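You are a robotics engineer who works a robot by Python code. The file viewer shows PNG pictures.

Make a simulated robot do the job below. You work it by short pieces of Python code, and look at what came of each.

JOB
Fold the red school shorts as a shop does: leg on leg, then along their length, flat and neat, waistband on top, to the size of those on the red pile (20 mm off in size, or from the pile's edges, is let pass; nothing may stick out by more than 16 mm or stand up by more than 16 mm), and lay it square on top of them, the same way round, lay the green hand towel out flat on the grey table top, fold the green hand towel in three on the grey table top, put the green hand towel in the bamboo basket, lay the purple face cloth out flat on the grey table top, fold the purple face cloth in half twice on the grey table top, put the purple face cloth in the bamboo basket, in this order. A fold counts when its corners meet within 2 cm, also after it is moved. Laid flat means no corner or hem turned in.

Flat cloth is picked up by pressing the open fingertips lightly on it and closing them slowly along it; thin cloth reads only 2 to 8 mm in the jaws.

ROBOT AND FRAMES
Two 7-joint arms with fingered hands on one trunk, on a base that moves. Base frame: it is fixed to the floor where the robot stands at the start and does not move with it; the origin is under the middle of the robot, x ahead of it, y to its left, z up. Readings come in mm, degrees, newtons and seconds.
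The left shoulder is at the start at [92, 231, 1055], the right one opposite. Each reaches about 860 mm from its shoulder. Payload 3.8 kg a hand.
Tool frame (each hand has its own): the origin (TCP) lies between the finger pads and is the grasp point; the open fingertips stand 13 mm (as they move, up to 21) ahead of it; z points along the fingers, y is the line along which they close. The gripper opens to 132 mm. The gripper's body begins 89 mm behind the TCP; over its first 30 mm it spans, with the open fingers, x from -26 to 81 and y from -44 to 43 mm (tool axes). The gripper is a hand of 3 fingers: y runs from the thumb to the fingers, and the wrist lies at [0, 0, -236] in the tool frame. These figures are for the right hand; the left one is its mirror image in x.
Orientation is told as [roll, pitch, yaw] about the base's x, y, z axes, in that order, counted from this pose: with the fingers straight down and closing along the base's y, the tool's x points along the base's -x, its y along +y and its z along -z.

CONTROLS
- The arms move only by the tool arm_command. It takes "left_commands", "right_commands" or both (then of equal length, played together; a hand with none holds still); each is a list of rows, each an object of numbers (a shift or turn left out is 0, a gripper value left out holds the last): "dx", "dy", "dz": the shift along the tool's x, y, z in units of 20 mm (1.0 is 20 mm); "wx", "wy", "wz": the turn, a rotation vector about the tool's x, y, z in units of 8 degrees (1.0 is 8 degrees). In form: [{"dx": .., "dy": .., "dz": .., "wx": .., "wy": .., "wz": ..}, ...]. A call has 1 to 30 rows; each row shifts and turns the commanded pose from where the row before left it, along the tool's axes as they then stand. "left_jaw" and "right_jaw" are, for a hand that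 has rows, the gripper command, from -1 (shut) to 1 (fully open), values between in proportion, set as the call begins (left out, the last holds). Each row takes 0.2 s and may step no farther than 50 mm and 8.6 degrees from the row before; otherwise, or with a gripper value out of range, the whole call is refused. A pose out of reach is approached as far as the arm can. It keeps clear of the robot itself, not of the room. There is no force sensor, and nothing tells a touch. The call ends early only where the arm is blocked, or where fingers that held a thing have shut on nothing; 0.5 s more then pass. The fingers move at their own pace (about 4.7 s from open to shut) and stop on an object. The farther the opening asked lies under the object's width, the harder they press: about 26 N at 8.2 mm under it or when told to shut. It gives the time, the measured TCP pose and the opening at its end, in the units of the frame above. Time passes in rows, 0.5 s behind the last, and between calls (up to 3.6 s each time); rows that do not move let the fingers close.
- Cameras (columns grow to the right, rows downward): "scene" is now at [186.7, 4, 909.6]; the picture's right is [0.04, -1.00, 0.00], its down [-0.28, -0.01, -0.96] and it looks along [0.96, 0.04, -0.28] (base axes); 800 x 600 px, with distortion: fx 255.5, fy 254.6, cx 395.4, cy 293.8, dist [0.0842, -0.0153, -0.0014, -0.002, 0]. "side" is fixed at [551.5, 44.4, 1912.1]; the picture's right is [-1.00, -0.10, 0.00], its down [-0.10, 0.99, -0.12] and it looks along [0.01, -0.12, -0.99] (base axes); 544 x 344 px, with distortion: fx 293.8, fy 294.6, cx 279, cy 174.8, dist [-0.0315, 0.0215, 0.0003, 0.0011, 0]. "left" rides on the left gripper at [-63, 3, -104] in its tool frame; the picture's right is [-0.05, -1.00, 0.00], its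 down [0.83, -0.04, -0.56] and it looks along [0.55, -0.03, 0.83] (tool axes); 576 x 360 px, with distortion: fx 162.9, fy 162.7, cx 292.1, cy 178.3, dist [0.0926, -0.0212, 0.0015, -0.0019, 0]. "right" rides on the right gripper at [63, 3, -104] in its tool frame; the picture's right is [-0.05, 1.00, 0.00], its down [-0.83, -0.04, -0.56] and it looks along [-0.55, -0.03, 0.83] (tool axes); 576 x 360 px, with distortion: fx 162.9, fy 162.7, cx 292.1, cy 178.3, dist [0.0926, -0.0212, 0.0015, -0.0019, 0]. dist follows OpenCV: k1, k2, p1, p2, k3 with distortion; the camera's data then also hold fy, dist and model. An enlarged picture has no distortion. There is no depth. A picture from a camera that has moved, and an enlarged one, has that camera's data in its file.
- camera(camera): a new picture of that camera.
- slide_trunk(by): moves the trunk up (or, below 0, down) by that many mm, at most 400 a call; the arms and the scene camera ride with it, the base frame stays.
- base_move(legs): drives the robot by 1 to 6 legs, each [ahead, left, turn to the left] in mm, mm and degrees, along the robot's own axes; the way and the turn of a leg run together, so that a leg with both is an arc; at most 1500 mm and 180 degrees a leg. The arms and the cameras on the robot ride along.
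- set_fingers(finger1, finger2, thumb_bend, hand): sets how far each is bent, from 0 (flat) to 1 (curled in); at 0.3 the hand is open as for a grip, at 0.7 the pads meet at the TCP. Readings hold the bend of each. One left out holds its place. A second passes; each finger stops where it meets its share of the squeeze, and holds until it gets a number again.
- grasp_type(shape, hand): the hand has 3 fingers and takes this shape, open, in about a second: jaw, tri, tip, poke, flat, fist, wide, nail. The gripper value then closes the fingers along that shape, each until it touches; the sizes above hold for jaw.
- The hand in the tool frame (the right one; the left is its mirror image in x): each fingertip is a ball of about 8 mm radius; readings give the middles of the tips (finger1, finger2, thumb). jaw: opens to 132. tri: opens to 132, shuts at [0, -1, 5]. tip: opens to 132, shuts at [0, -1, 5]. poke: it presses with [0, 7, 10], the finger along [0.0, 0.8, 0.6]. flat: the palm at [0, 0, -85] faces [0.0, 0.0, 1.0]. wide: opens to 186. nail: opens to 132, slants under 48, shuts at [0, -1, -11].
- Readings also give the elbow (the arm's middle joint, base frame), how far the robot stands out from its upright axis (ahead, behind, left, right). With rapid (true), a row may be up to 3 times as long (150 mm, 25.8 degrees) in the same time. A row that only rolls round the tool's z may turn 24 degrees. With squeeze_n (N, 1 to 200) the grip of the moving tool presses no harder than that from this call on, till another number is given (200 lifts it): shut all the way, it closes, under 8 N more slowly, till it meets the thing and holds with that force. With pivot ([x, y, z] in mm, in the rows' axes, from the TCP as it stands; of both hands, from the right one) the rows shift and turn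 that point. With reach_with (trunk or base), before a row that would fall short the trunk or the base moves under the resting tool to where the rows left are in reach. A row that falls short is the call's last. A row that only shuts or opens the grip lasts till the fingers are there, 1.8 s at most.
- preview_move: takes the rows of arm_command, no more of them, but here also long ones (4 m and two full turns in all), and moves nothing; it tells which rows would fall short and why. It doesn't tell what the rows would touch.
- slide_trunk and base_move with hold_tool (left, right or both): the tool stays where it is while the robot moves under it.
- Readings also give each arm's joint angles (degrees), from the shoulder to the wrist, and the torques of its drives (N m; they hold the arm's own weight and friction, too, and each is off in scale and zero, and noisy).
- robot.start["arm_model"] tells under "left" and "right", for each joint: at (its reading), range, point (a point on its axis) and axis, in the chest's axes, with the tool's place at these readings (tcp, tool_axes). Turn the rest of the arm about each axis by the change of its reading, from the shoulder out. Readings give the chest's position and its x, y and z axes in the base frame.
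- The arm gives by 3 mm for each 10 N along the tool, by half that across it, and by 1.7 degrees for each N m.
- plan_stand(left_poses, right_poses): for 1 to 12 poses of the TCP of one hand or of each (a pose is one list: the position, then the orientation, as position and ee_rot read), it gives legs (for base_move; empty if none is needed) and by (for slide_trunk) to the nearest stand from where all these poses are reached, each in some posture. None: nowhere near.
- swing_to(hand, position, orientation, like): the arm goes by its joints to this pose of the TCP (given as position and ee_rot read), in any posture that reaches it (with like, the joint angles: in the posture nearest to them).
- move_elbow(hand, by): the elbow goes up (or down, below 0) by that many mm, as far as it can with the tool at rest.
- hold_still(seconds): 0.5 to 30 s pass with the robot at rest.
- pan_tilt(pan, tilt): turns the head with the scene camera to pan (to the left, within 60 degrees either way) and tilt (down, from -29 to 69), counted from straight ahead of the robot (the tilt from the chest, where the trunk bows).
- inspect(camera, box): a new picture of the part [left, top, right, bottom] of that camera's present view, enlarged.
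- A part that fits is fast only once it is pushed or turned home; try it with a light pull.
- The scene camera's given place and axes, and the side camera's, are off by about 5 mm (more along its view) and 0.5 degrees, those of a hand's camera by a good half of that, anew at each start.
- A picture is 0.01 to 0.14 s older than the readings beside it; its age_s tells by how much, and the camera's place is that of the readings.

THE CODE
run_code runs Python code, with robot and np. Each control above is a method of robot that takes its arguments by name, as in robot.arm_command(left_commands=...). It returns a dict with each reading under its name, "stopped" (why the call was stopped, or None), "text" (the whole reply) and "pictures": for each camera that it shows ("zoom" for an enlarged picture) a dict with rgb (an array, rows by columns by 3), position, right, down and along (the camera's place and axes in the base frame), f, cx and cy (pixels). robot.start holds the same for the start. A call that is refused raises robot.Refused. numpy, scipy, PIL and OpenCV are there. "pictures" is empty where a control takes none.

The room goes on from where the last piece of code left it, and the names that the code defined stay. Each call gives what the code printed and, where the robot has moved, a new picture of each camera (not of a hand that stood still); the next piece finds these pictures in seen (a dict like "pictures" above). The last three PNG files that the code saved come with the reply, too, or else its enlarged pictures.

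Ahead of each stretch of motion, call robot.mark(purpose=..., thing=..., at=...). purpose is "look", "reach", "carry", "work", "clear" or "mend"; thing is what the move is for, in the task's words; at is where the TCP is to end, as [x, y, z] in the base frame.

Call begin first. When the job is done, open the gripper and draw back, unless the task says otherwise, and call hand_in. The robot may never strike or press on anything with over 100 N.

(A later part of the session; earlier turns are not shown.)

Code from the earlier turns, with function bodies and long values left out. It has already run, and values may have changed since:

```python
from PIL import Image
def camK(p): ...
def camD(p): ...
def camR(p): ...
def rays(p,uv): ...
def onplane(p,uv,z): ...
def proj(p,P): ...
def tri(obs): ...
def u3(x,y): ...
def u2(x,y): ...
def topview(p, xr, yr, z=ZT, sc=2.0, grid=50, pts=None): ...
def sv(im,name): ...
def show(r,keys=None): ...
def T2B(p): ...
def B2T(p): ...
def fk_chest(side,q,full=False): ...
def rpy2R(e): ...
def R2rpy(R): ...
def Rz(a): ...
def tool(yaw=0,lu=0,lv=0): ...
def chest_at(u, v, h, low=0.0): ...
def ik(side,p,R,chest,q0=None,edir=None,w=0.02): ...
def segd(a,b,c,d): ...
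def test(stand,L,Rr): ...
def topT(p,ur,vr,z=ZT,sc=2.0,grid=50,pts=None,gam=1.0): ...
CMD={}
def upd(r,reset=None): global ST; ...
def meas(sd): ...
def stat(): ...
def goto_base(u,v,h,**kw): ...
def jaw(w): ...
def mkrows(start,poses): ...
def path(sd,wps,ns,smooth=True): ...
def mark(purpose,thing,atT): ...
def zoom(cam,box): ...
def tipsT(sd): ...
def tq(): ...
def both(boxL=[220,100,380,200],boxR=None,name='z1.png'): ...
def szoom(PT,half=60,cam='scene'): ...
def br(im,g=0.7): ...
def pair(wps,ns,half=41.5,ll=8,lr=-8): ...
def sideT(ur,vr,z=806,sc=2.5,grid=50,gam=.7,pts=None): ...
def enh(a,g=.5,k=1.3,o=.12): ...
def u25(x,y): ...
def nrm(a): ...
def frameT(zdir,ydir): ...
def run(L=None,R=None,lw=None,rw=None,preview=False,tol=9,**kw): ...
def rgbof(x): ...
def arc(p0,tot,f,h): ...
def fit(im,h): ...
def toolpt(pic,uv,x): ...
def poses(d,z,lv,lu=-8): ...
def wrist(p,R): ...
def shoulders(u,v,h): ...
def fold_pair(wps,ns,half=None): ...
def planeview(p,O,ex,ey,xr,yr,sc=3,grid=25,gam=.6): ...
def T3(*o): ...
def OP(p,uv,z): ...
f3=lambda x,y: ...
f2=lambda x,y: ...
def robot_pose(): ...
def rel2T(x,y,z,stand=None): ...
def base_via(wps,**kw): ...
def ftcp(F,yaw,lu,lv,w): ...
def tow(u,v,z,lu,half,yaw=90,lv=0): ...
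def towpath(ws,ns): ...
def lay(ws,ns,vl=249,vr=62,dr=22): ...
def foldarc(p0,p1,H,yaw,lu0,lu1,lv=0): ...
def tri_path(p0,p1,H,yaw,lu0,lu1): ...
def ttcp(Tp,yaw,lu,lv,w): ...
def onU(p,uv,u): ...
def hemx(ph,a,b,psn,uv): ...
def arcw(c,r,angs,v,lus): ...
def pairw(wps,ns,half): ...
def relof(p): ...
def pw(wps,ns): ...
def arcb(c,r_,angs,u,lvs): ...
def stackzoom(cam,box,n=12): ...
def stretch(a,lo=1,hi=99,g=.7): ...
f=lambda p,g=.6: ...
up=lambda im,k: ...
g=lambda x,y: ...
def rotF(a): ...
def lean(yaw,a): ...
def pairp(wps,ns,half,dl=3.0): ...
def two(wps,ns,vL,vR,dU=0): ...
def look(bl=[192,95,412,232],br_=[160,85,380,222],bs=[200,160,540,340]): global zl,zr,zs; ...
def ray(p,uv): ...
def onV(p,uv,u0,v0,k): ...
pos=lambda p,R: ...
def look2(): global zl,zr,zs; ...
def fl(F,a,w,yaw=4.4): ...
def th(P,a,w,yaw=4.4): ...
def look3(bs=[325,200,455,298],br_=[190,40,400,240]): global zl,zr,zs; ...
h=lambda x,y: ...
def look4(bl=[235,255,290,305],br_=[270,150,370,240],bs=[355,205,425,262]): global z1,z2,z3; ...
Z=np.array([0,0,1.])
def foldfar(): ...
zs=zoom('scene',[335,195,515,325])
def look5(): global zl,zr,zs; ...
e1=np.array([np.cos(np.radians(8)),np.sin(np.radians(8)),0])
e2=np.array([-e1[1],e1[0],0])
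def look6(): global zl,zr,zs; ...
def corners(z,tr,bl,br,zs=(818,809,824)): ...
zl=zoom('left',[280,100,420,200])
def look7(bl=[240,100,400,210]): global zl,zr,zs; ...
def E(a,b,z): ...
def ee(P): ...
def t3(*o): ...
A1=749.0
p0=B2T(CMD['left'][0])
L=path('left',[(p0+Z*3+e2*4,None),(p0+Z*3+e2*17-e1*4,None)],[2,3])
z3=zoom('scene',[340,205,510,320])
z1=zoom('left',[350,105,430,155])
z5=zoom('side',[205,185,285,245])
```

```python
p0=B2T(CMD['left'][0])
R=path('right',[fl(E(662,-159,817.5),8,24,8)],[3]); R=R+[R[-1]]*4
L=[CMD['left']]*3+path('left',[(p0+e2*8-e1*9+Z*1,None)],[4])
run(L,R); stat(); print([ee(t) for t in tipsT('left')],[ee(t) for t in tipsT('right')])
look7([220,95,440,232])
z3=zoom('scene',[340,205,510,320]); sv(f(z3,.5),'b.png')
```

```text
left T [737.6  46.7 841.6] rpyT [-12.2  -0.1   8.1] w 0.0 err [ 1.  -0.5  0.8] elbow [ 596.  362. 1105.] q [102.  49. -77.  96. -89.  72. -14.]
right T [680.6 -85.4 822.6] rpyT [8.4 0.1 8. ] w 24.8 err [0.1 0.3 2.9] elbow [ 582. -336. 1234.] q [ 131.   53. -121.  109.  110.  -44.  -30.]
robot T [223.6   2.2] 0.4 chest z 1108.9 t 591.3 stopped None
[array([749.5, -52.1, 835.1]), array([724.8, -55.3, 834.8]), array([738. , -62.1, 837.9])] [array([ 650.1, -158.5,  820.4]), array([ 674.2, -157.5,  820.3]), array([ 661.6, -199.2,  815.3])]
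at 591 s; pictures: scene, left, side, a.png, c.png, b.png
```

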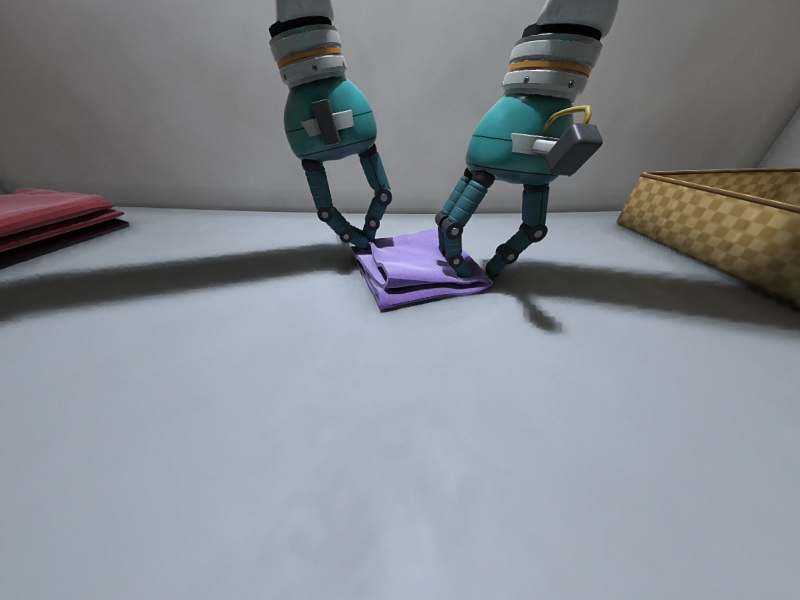

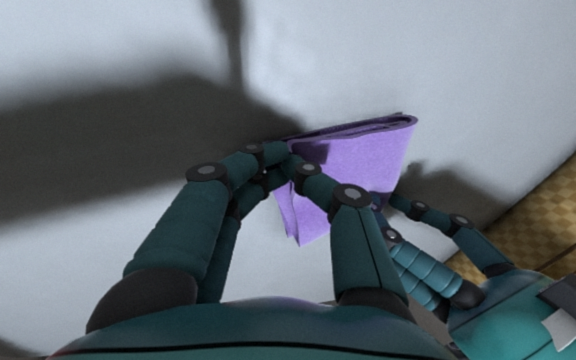

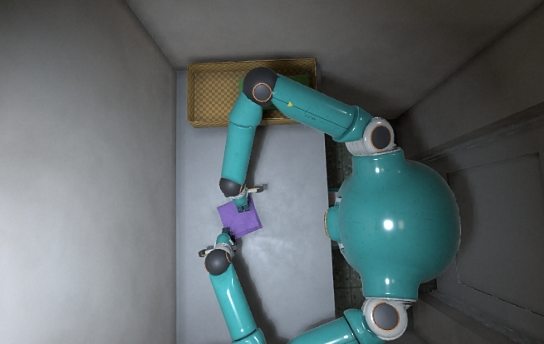

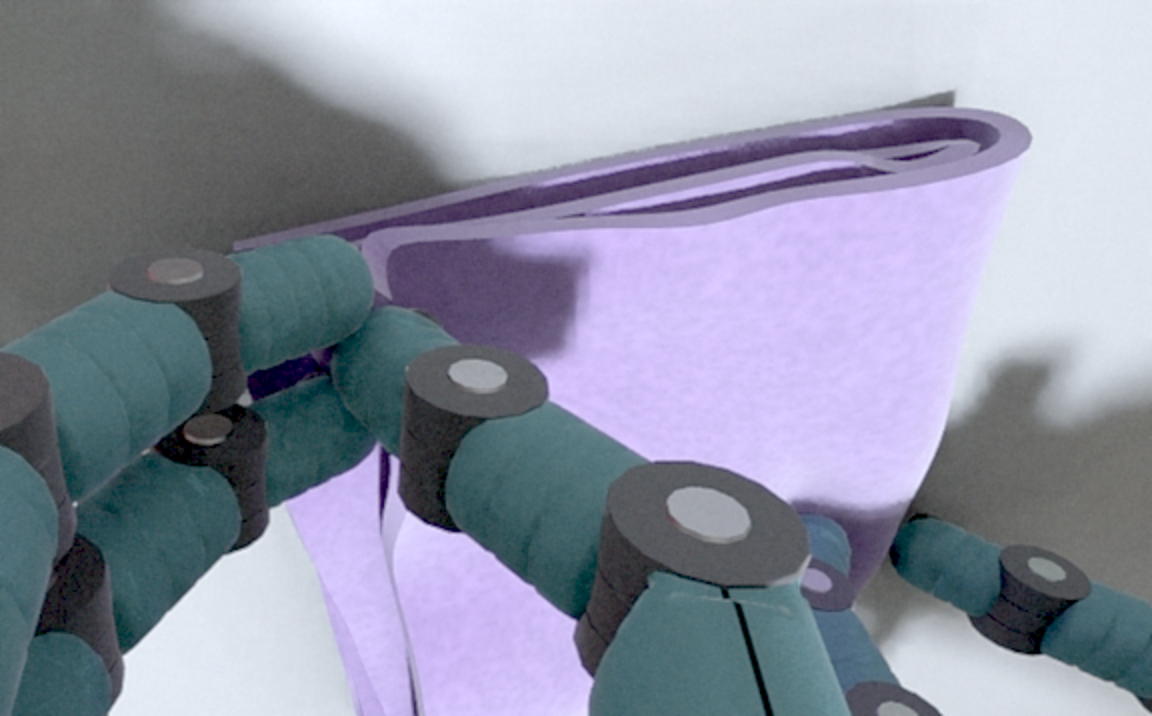

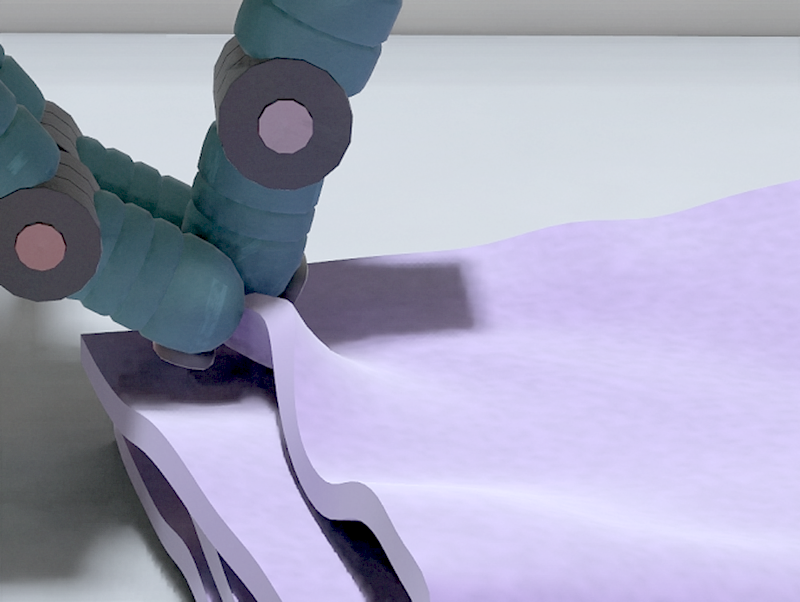

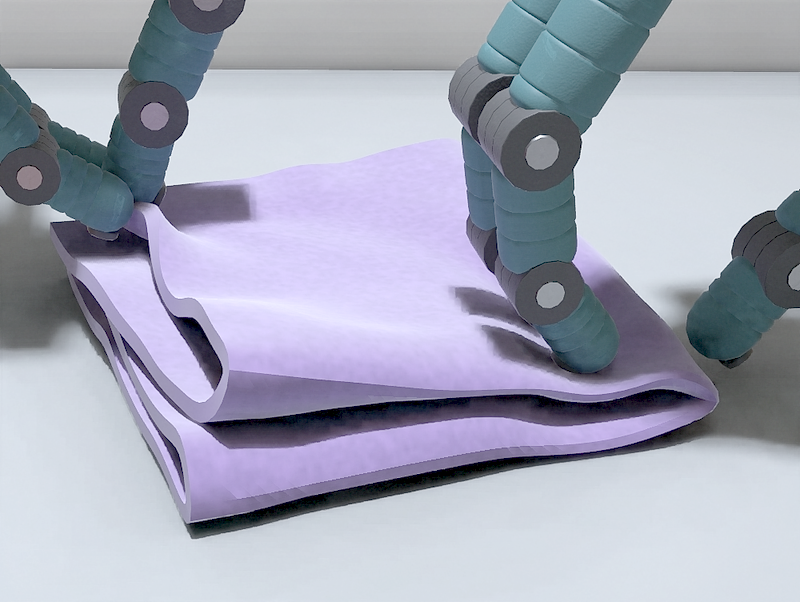

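```python
print('BL',ee(OP(zl,h(233,246),803)[0]))
for z in (812,818,824): print('nose',ee(OP(zl,h(1032,137),z)[0]))
print('TR (scene, z815)',ee(OP(zs,(81,336),815)[0]))
z1=zoom('left',[350,100,430,150]); sv(np.array(Image.fromarray(f(z1,.5)).resize((1152,716),Image.BICUBIC)),'a.png')
z5=zoom('side',[205,185,285,245]); sv(f(z5,.5),'b.png')
zr=zoom('right',[260,50,540,270]); sv(f(zr,.5),'c.png')
```

```text
BL [744.5 -37.2 803. ]
nose [ 764.4 -179.1  812. ]
nose [ 766.  -172.3  818. ]
nose [ 767.6 -165.5  824. ]
TR (scene, z815) [742.4 -33.1 815. ]
at 591 s; pictures: a.png, b.png, c.png
```

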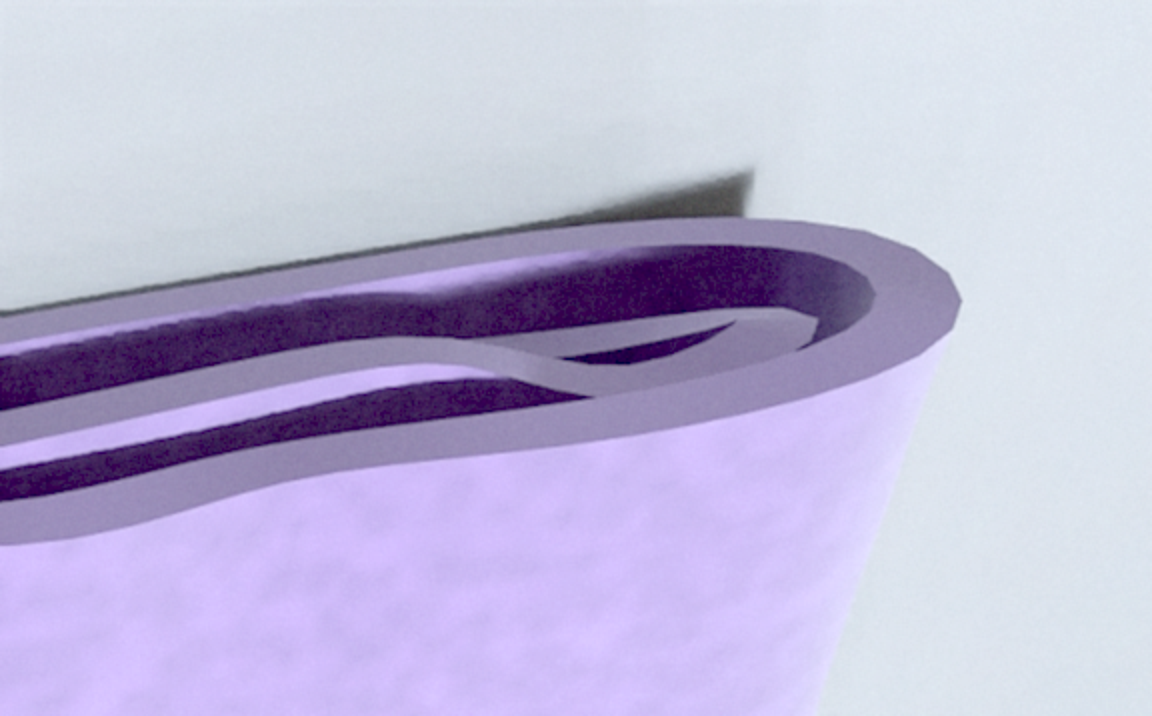

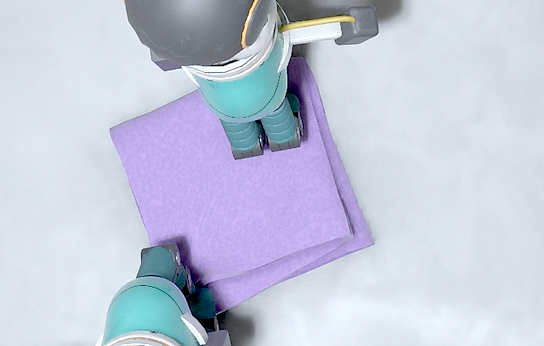

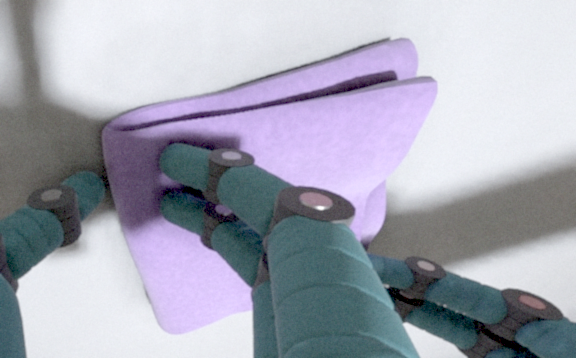

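```python
print(zr['rgb'].shape)
tp=tipsT('right')
print('told tips',tp)
for q,t in zip(((178,160),(180,208),(88,190)),tp): print('seen at told z',OP(zr,q,t[2])[0], 'proj',proj(zr,T2B(t)))
for n,q,z in (('base NL',(412,42),807),('base edge',(345,58),807),('base edge mid',(280,78),807),('flap NL',(436,82),824),('flap edge',(350,88),822),('flap edge mid',(280,100),818),('near nose',(106,126),808),('far nose',(168,333),820),('nose mid',(125,230),812)):
    print(n,OP(zr,q,z)[0])
sv(sideT((600,820),(-130,90),808,4,True) if False else f(z5,.5),'b.png')
for n,q,z in (('base NL',(374,243),806),('flap NL',(353,235),822),('near nose',(303,57),808),('far nose',(110,129),818),('TR',(217,313),815),('flap near mid',(330,160),818),('base near mid',(347,160),806)):
    print('side',n,OP(z5,q,z)[0])
```

```text
(358, 576, 3)
told tips [[ 665.9  -66.5  820.4]
 [ 689.6  -62.1  820.3]
 [ 682.9 -105.2  815.3]]
seen at told z [664.6 -62.3 820.4] proj [[168.2 162.6]]
seen at told z [689.4 -56.2 820.3] proj [[168.2 208.5]]
seen at told z [ 682.4 -100.4  815.3] proj [[ 77.3 190.9]]
base NL [612.9  38.5 807. ]
base edge [621.3   9.2 807. ]
base edge mid [631.1 -18.1 807. ]
flap NL [626.3  40.  824. ]
flap edge [631.2   3.3 822. ]
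flap edge mid [638.1 -22.7 818. ]
near nose [654.9 -92.9 808. ]
far nose [793.1 -43.1 820. ]
nose mid [708.5 -80.1 812. ]
side base NL [615.7  23.2 806. ]
side flap NL [628.   16.8 822. ]
side near nose [657.8 -98.5 808. ]
side far nose [782.3 -56.8 818. ]
side TR [716.6  62.5 815. ]
side flap near mid [641.4 -31.1 818. ]
side base near mid [631.4 -30.7 806. ]
at 591 s; pictures: b.png
```

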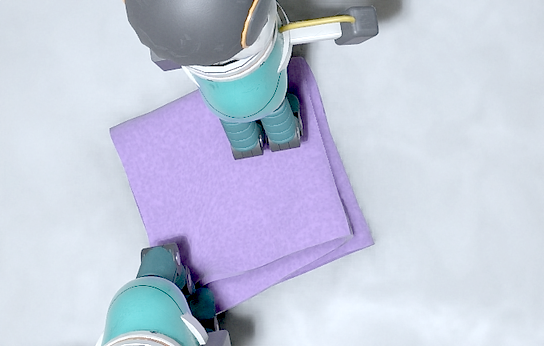

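```python
THp=np.array([672,-80,0.]); FF=np.array([621,12.5,0.])
# solve yaw so that the far finger lands on FF
d=FF-THp; D=np.hypot(*d[:2]); off=np.degrees(np.arcsin(12/D))
yw=np.degrees(np.arctan2(-d[0],d[1]))+off; span=np.sqrt(D*D-144); W=span-17
print(yw,span,W)
al=-np.degrees(np.arcsin((820.5-814.5-1)/span)); print(al)
pr=B2T(CMD['right'][0])
mark('mend','purple face cloth',(THp+FF)/2+Z*822)
R=path('right',[(pr+Z*14,None),(pr+Z*30+np.array([-10,15,0]),lean(14,4)),th(THp+Z*848,al,W,yw),th(THp+Z*834,al,W,yw)],[2,3,6,3])
run(None,R,preview=True)
```

```text
35.39345336636696 104.94403270315088 87.94403270315088
-2.7308593469077294
right_commands 14 rows, max step 10 mm 3.7 deg
every row is in reach
right fingertips at the last pose, as now bent (base frame): [[618.0, 59.0, 829.0], [634.0, 76.0, 829.0], [655.0, 37.0, 832.0]]
at 591 s; pictures: scene, side
```

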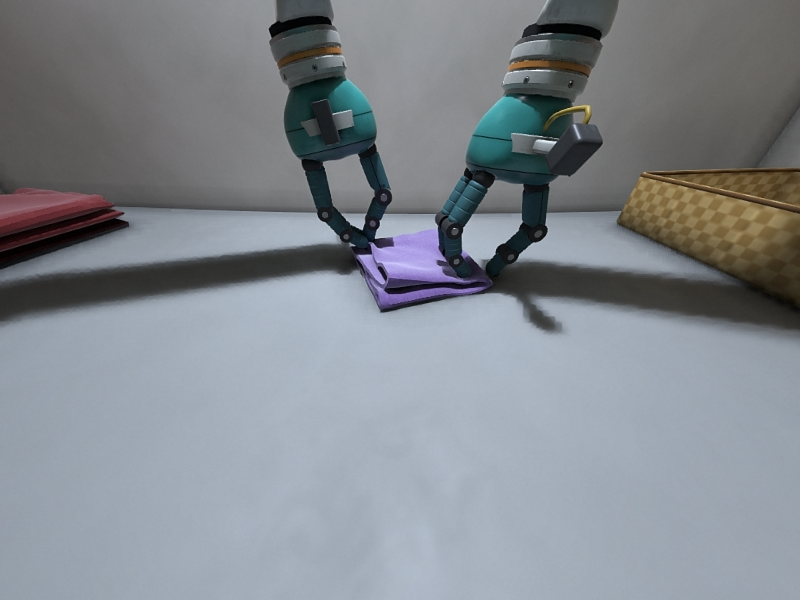

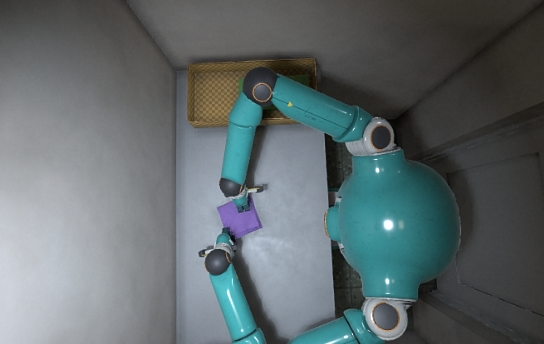

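```python
run(None,R[:2]); run(None,R[2:],rw=W); stat(); print(tipsT('right'))
z5=zoom('side',[205,185,285,245]); sv(f(z5,.5),'b.png')
zr=zoom('right',[170,70,450,244]); sv(np.array(Image.fromarray(f(zr,.5)).resize((1152,716),Image.BICUBIC)),'a.png')
z3=zoom('scene',[340,205,510,330]); sv(f(z3,.5),'c.png')
```

```text
left T [738.   46.8 841.4] rpyT [-12.2   0.    8.1] w 0.0 err [ 1.4 -0.4  0.6] elbow [ 596.  361. 1105.] q [102.  49. -77.  95. -89.  72. -14.]
right T [640.8 -36.9 834.8] rpyT [-2.7  0.4 35.6] w 86.6 err [-0.4 -0.2 -0.7] elbow [ 592. -257. 1257.] q [ 137.   40. -119.  112.  106.  -52.  -38.]
robot T [223.6   2.2] 0.4 chest z 1109.5 t 594.9 stopped None
[[601.4  -1.8 826. ]
 [620.2  12.5 827.3]
 [671.4 -79.4 832.7]]
at 595 s; pictures: scene, right, side, b.png, a.png, c.png
```

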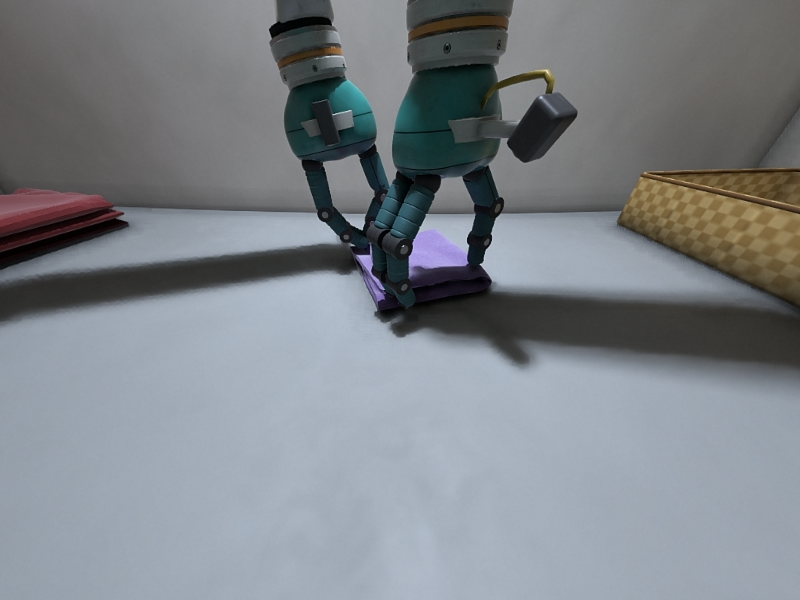

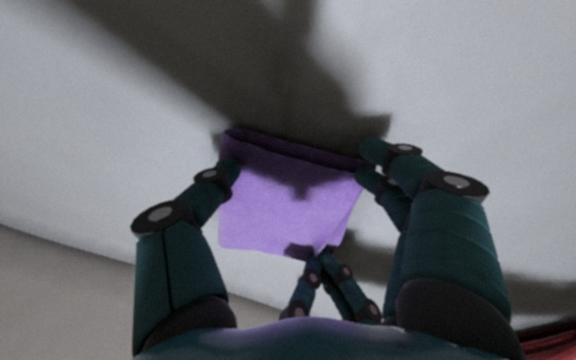

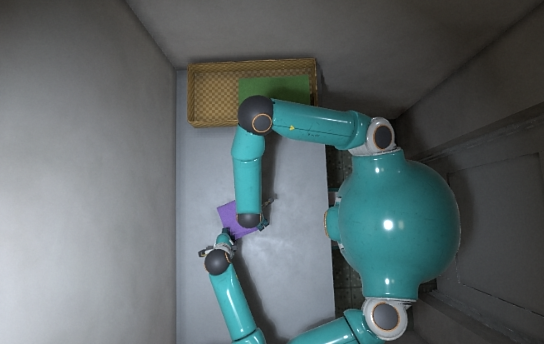

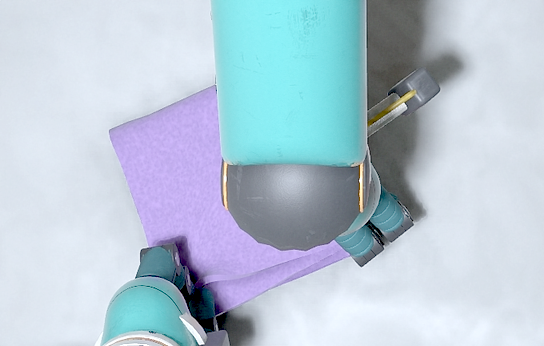

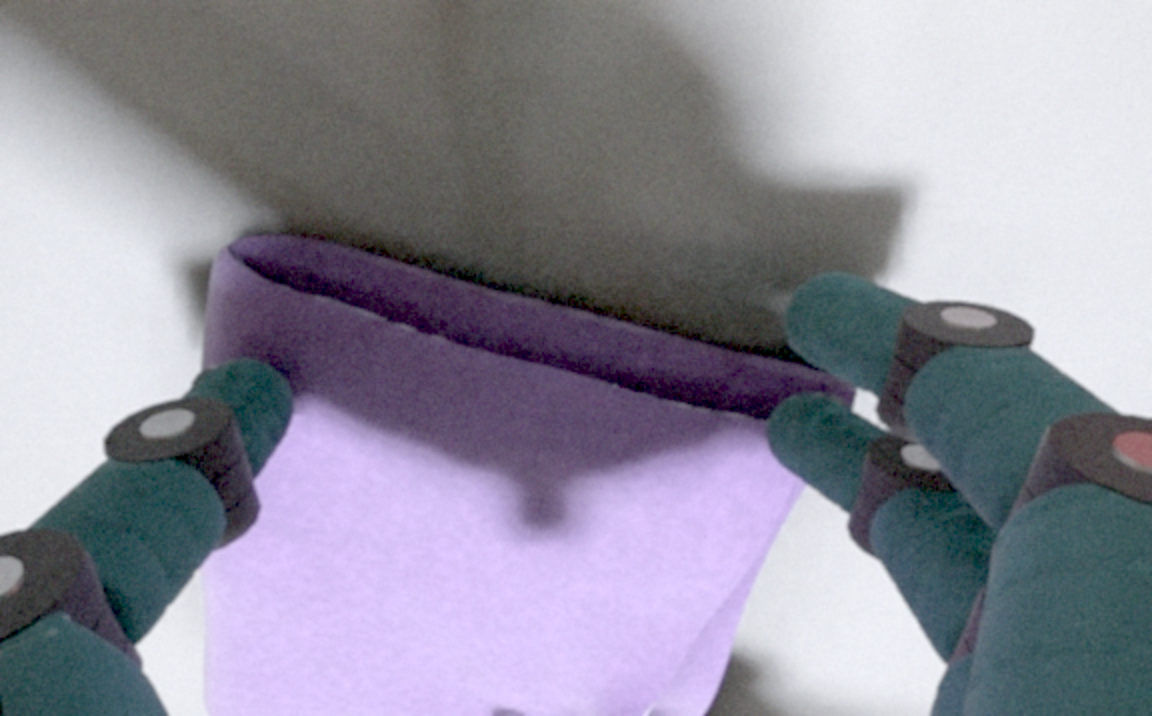

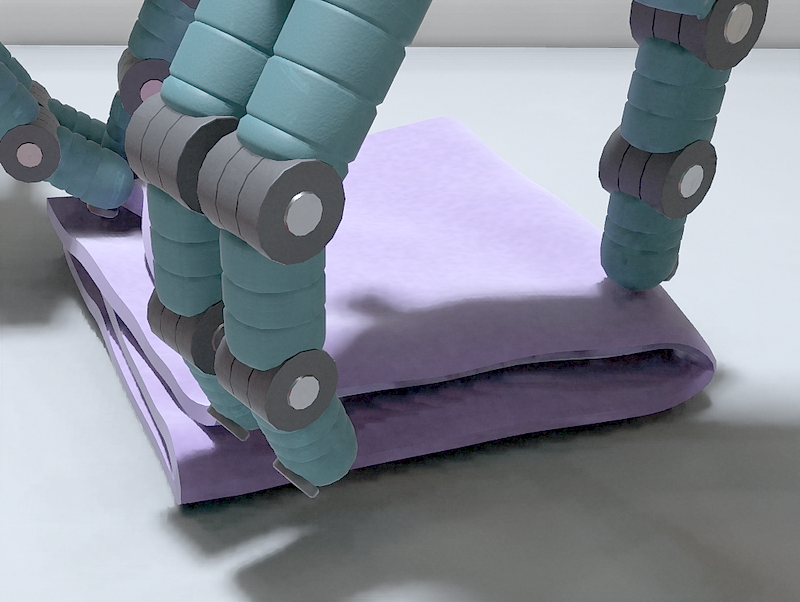

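```python
tp=tipsT('right')
for q,t in zip(((832,320),(808,434),(250,402)),tp): print(t,'seen',OP(zr,h(*q),t[2])[0])
for n,q,z in (('base NL',(855,388),806),('base edge',(780,357),806),('base edge',(650,327),806),('flap edge',(760,417),822),('flap edge',(620,387),822),('near nose',(225,250),815)):
    print(n,OP(zr,h(*q),z)[0])
```

```text
[601.4  -1.8 826. ] seen [598.7   2.2 826. ]
[620.2  12.5 827.3] seen [617.2  15.2 827.3]
[671.4 -79.4 832.7] seen [667.4 -76.4 832.7]
base NL [609.2  30.2 806. ]
base edge [612.8  11.8 806. ]
base edge [622.6 -15.2 806. ]
flap edge [621.1   8.5 822. ]
flap edge [631.2 -18.2 822. ]
near nose [652.  -93.9 815. ]
at 595 s; pictures: none, as the robot has not moved
```

```python
TH2=THp+np.array([-4,-0.5,0])
R=path('right',[th(TH2+Z*831,al,W,yw),th(TH2+Z*820,al,W,yw)],[1,3],smooth=False); R=R+[R[-1]]*5
p0=B2T(CMD['left'][0]); dd=np.array([-0.86,0.51,0])
L=[CMD['left']]*5+path('left',[(p0+dd*12,lean(13,-12))],[4])
run(L,R); stat(); print(tipsT('right'),[ee(t) for t in tipsT('left')])
look7([220,95,440,232])
z3=zoom('scene',[340,205,510,330]); sv(f(z3,.5),'b.png')
```

```text
left T [727.3  52.8 841.9] rpyT [-12.   -0.2  13.1] w 0.0 err [ 1.  -0.5  1.1] elbow [ 592.  370. 1108.] q [102.  50. -77. 100. -91.  72.  -6.]
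right T [637.1 -37.1 821.8] rpyT [-2.8  0.3 35.6] w 88.4 err [-0.1  0.1  0.3] elbow [ 596. -253. 1250.] q [ 136.   39. -119.  112.  103.  -51.  -36.]
robot T [223.6   2.2] 0.4 chest z 1109.6 t 597.1 stopped None
[[597.7  -2.  812.9]
 [616.6  12.3 814.3]
 [667.8 -80.5 820.4]] [array([739.8, -43.5, 835.4]), array([715.5, -48.9, 835.1]), array([729.2, -54.5, 838.2])]
at 597 s; pictures: scene, right, left, side, a.png, c.png, b.png
```

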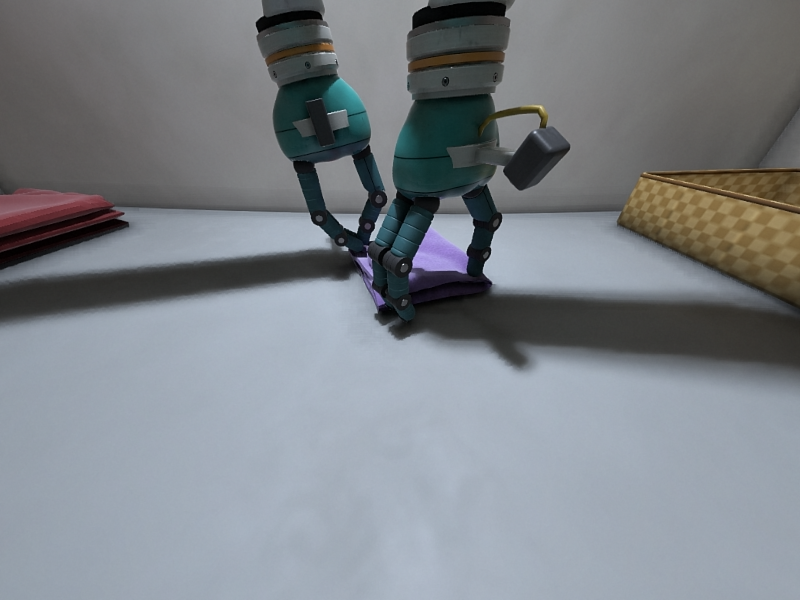

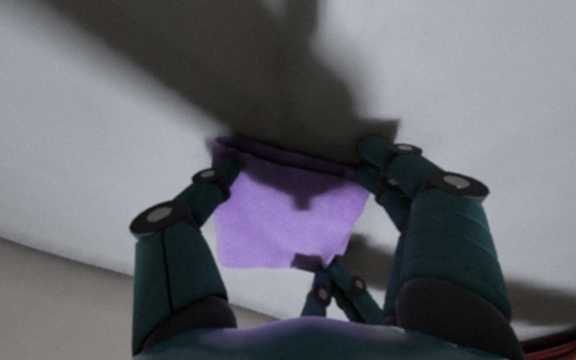

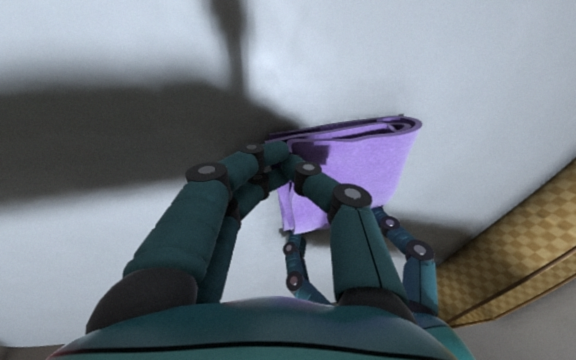

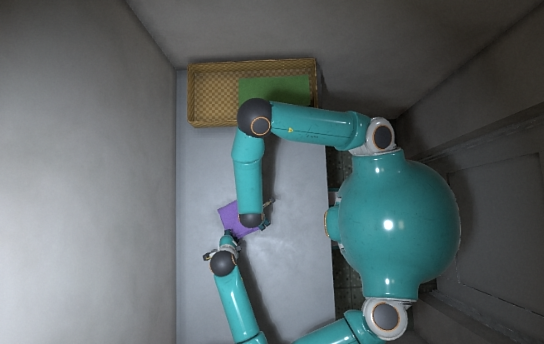

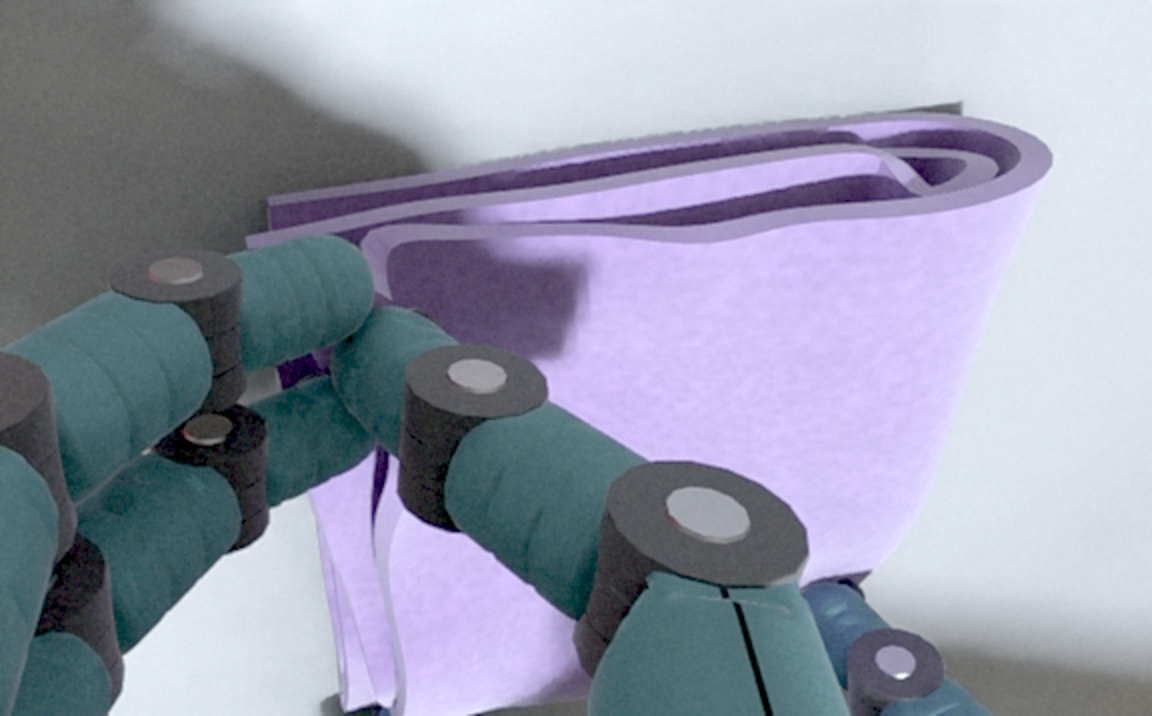

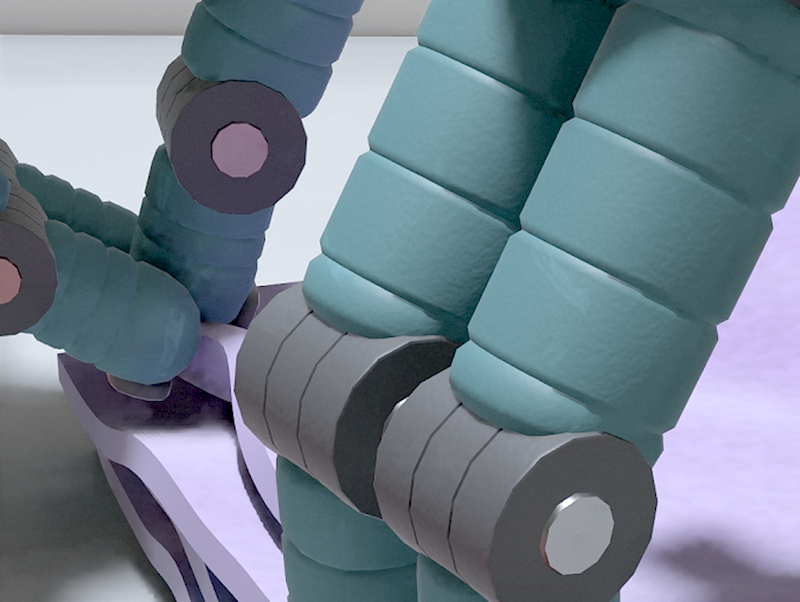

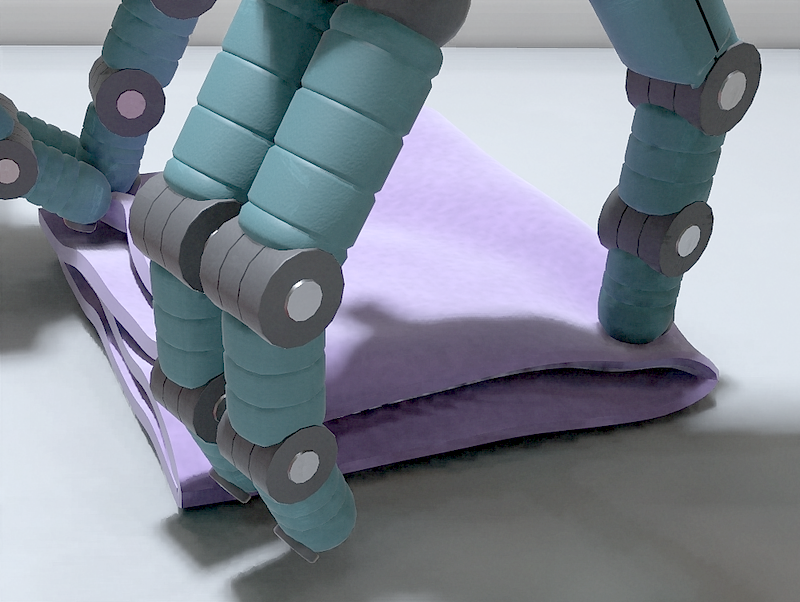

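```python
ang=np.radians(17.5); f1=np.array([np.cos(ang),np.sin(ang),0]); f2=np.array([-np.sin(ang),np.cos(ang),0])
def ff(P): P=np.array(P); return np.array([P@f1,P@f2,P[2]]).round(1)
def F(a,b,z): return a*f1+b*f2+z*Z
BL=OP(zl,h(268,200),803)[0]; TR=B2T(tri([(zl,h(247,241)),(zs,(57,356))])[0])
print('BL',ee(BL),ff(BL),'TR',ee(TR),ff(TR), ff(OP(zl,h(247,241),815)[0]))
print('tips',[ff(t) for t in tipsT('left')])
print('thumb seen',ff(OP(zl,h(378,355),829.7)[0]),'f1 seen',ff(OP(zl,h(333,278),827)[0]))
for z in (812,818,824): print('nose',ff(OP(zl,h(1053,158),z)[0]))
print('top far edge',ff(OP(zl,h(400,231),821)[0]),ff(OP(zl,h(560,226),822)[0]),ff(OP(zl,h(720,236),826)[0]))
z1=zoom('left',[350,100,430,150]); sv(np.array(Image.fromarray(f(z1,.5)).resize((1152,716),Image.BICUBIC)),'a.png')
z2=zoom('left',[250,120,330,170]); sv(np.array(Image.fromarray(f(z2,.5)).resize((1152,716),Image.BICUBIC)),'b.png')
z5=zoom('side',[205,185,285,245]); sv(f(z5,.5),'c.png')
```

```text
BL [741.7 -34.3 803. ] [ 725.8 -156.2  803. ] TR [738.6 -29.8 814.2] [ 723.6 -151.3  814.2] [ 723.8 -151.6  815. ]
tips [array([ 722.5, -165. ,  835.4]), array([ 697.6, -166.3,  835.1]), array([ 710.2, -174.1,  838.2])]
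thumb seen [ 709.5 -168.8  829.7] f1 seen [ 721.7 -163.   827. ]
nose [ 723.3 -298.9  812. ]
nose [ 725.6 -292.   818. ]
nose [ 727.9 -285.2  824. ]
top far edge [ 725.3 -174.4  821. ] [ 724.  -199.6  822. ] [ 721.3 -225.   826. ]
at 597 s; pictures: a.png, b.png, c.png
```

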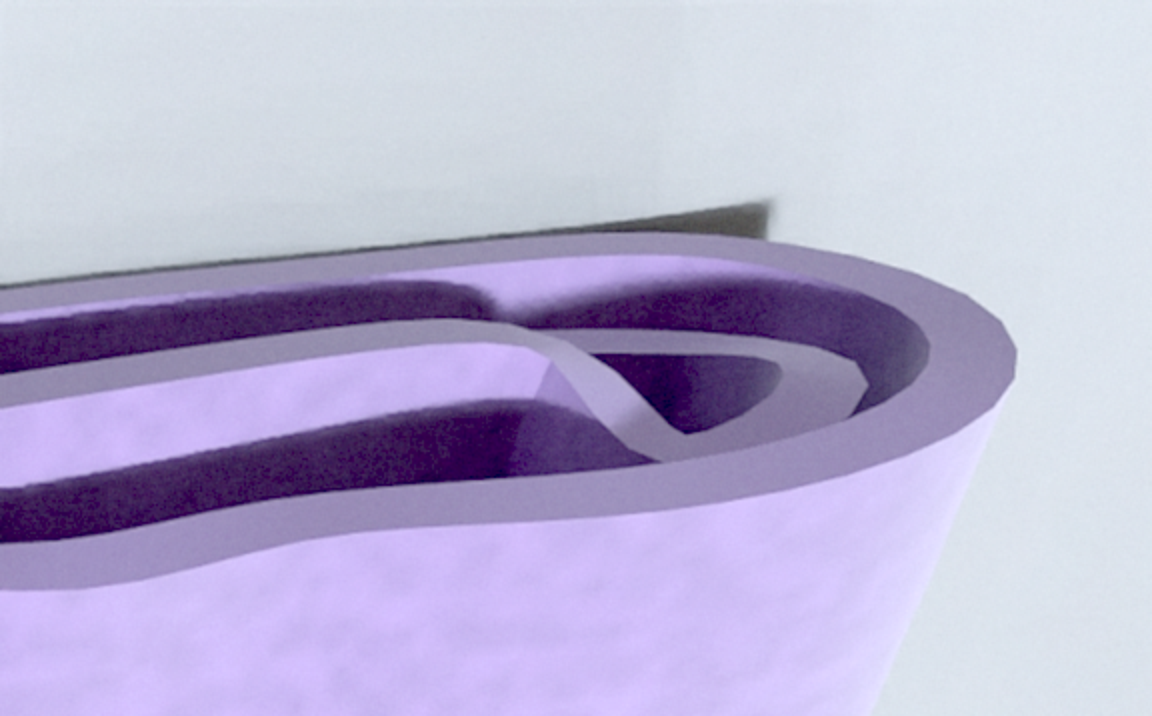

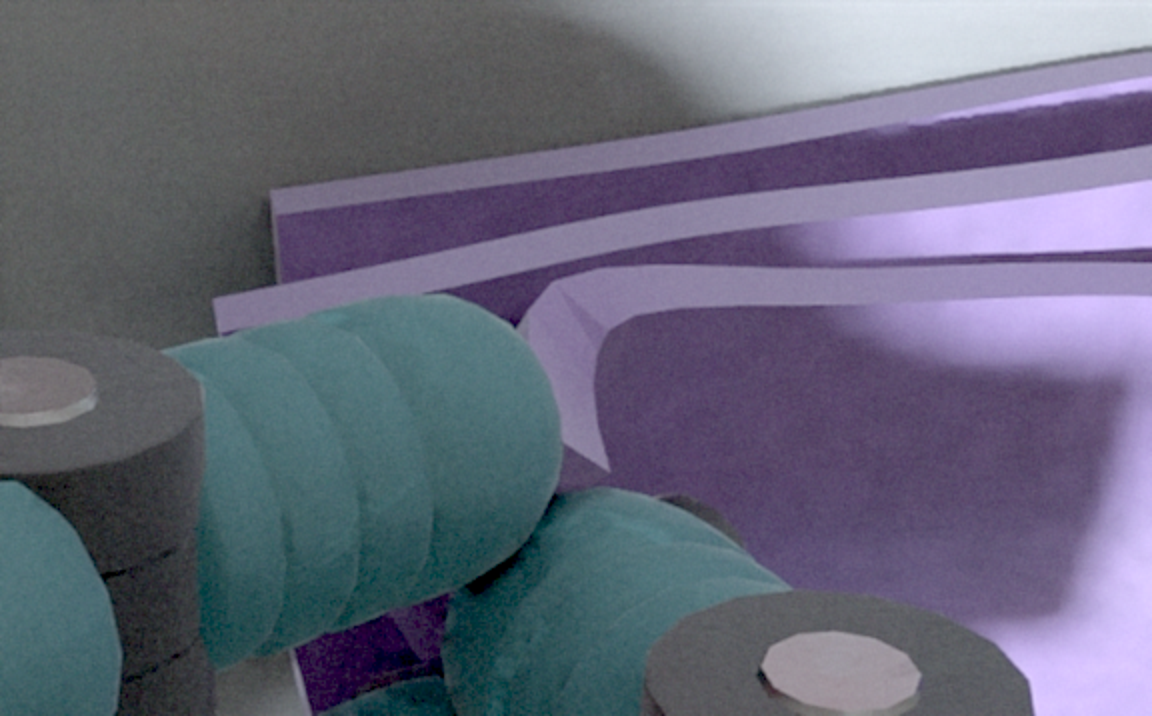

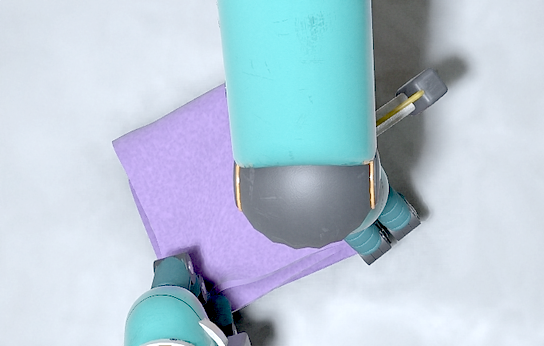

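```python
p0=B2T(CMD['left'][0]); pr=B2T(CMD['right'][0])
mark('work','purple face cloth',F(706,-326,824))
L=path('left',[(p0-Z*8,lean(13,-6))],[3])
Wr=88
R=[CMD['right']]*3+path('right',[(pr+Z*24,None),fl(F(625,-250,850),0,Wr,24),fl(F(657,-276,843),2,Wr,17.5),fl(F(657,-276,819),2,Wr,17.5),fl(F(657,-276,819),2,Wr,17.5)],[2,3,3,4,1])
L=L+[L[-1]]*(len(R)-len(L))
run(L,R); stat(); print([ff(t) for t in tipsT('right')],[ff(t) for t in tipsT('left')])
look7([220,95,440,232])
z3=zoom('scene',[340,205,510,330]); sv(f(z3,.5),'c.png')
zr=zoom('right',[250,80,550,266]); sv(np.array(Image.fromarray(f(zr,.5)).resize((1152,716),Image.BICUBIC)),'b.png')
```

```text
left T [727.2  52.6 834.3] rpyT [-6.   0.1 13.1] w 0.0 err [ 0.9 -0.7  1.5] elbow [ 601.  348. 1110.] q [104.  46. -79.  96. -91.  76.  -6.]
right T [ 725.9 -114.6  823.5] rpyT [ 2.4 -0.1 17.5] w 87.2 err [0.6 0.7 1.3] elbow [ 588. -327. 1228.] q [ 129.   51. -120.   99.  112.  -52.  -47.]
robot T [223.6   2.2] 0.4 chest z 1110.8 t 600.8 stopped None
[array([ 645.5, -275.3,  820.6]), array([ 669.9, -275. ,  820.8]), array([ 657.5, -380.4,  817.3])] [array([ 722.3, -164.5,  828.2]), array([ 697.4, -165.8,  827.7]), array([ 710. , -173.8,  830. ])]
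at 601 s; pictures: scene, right, left, side, a.png, c.png, b.png
```

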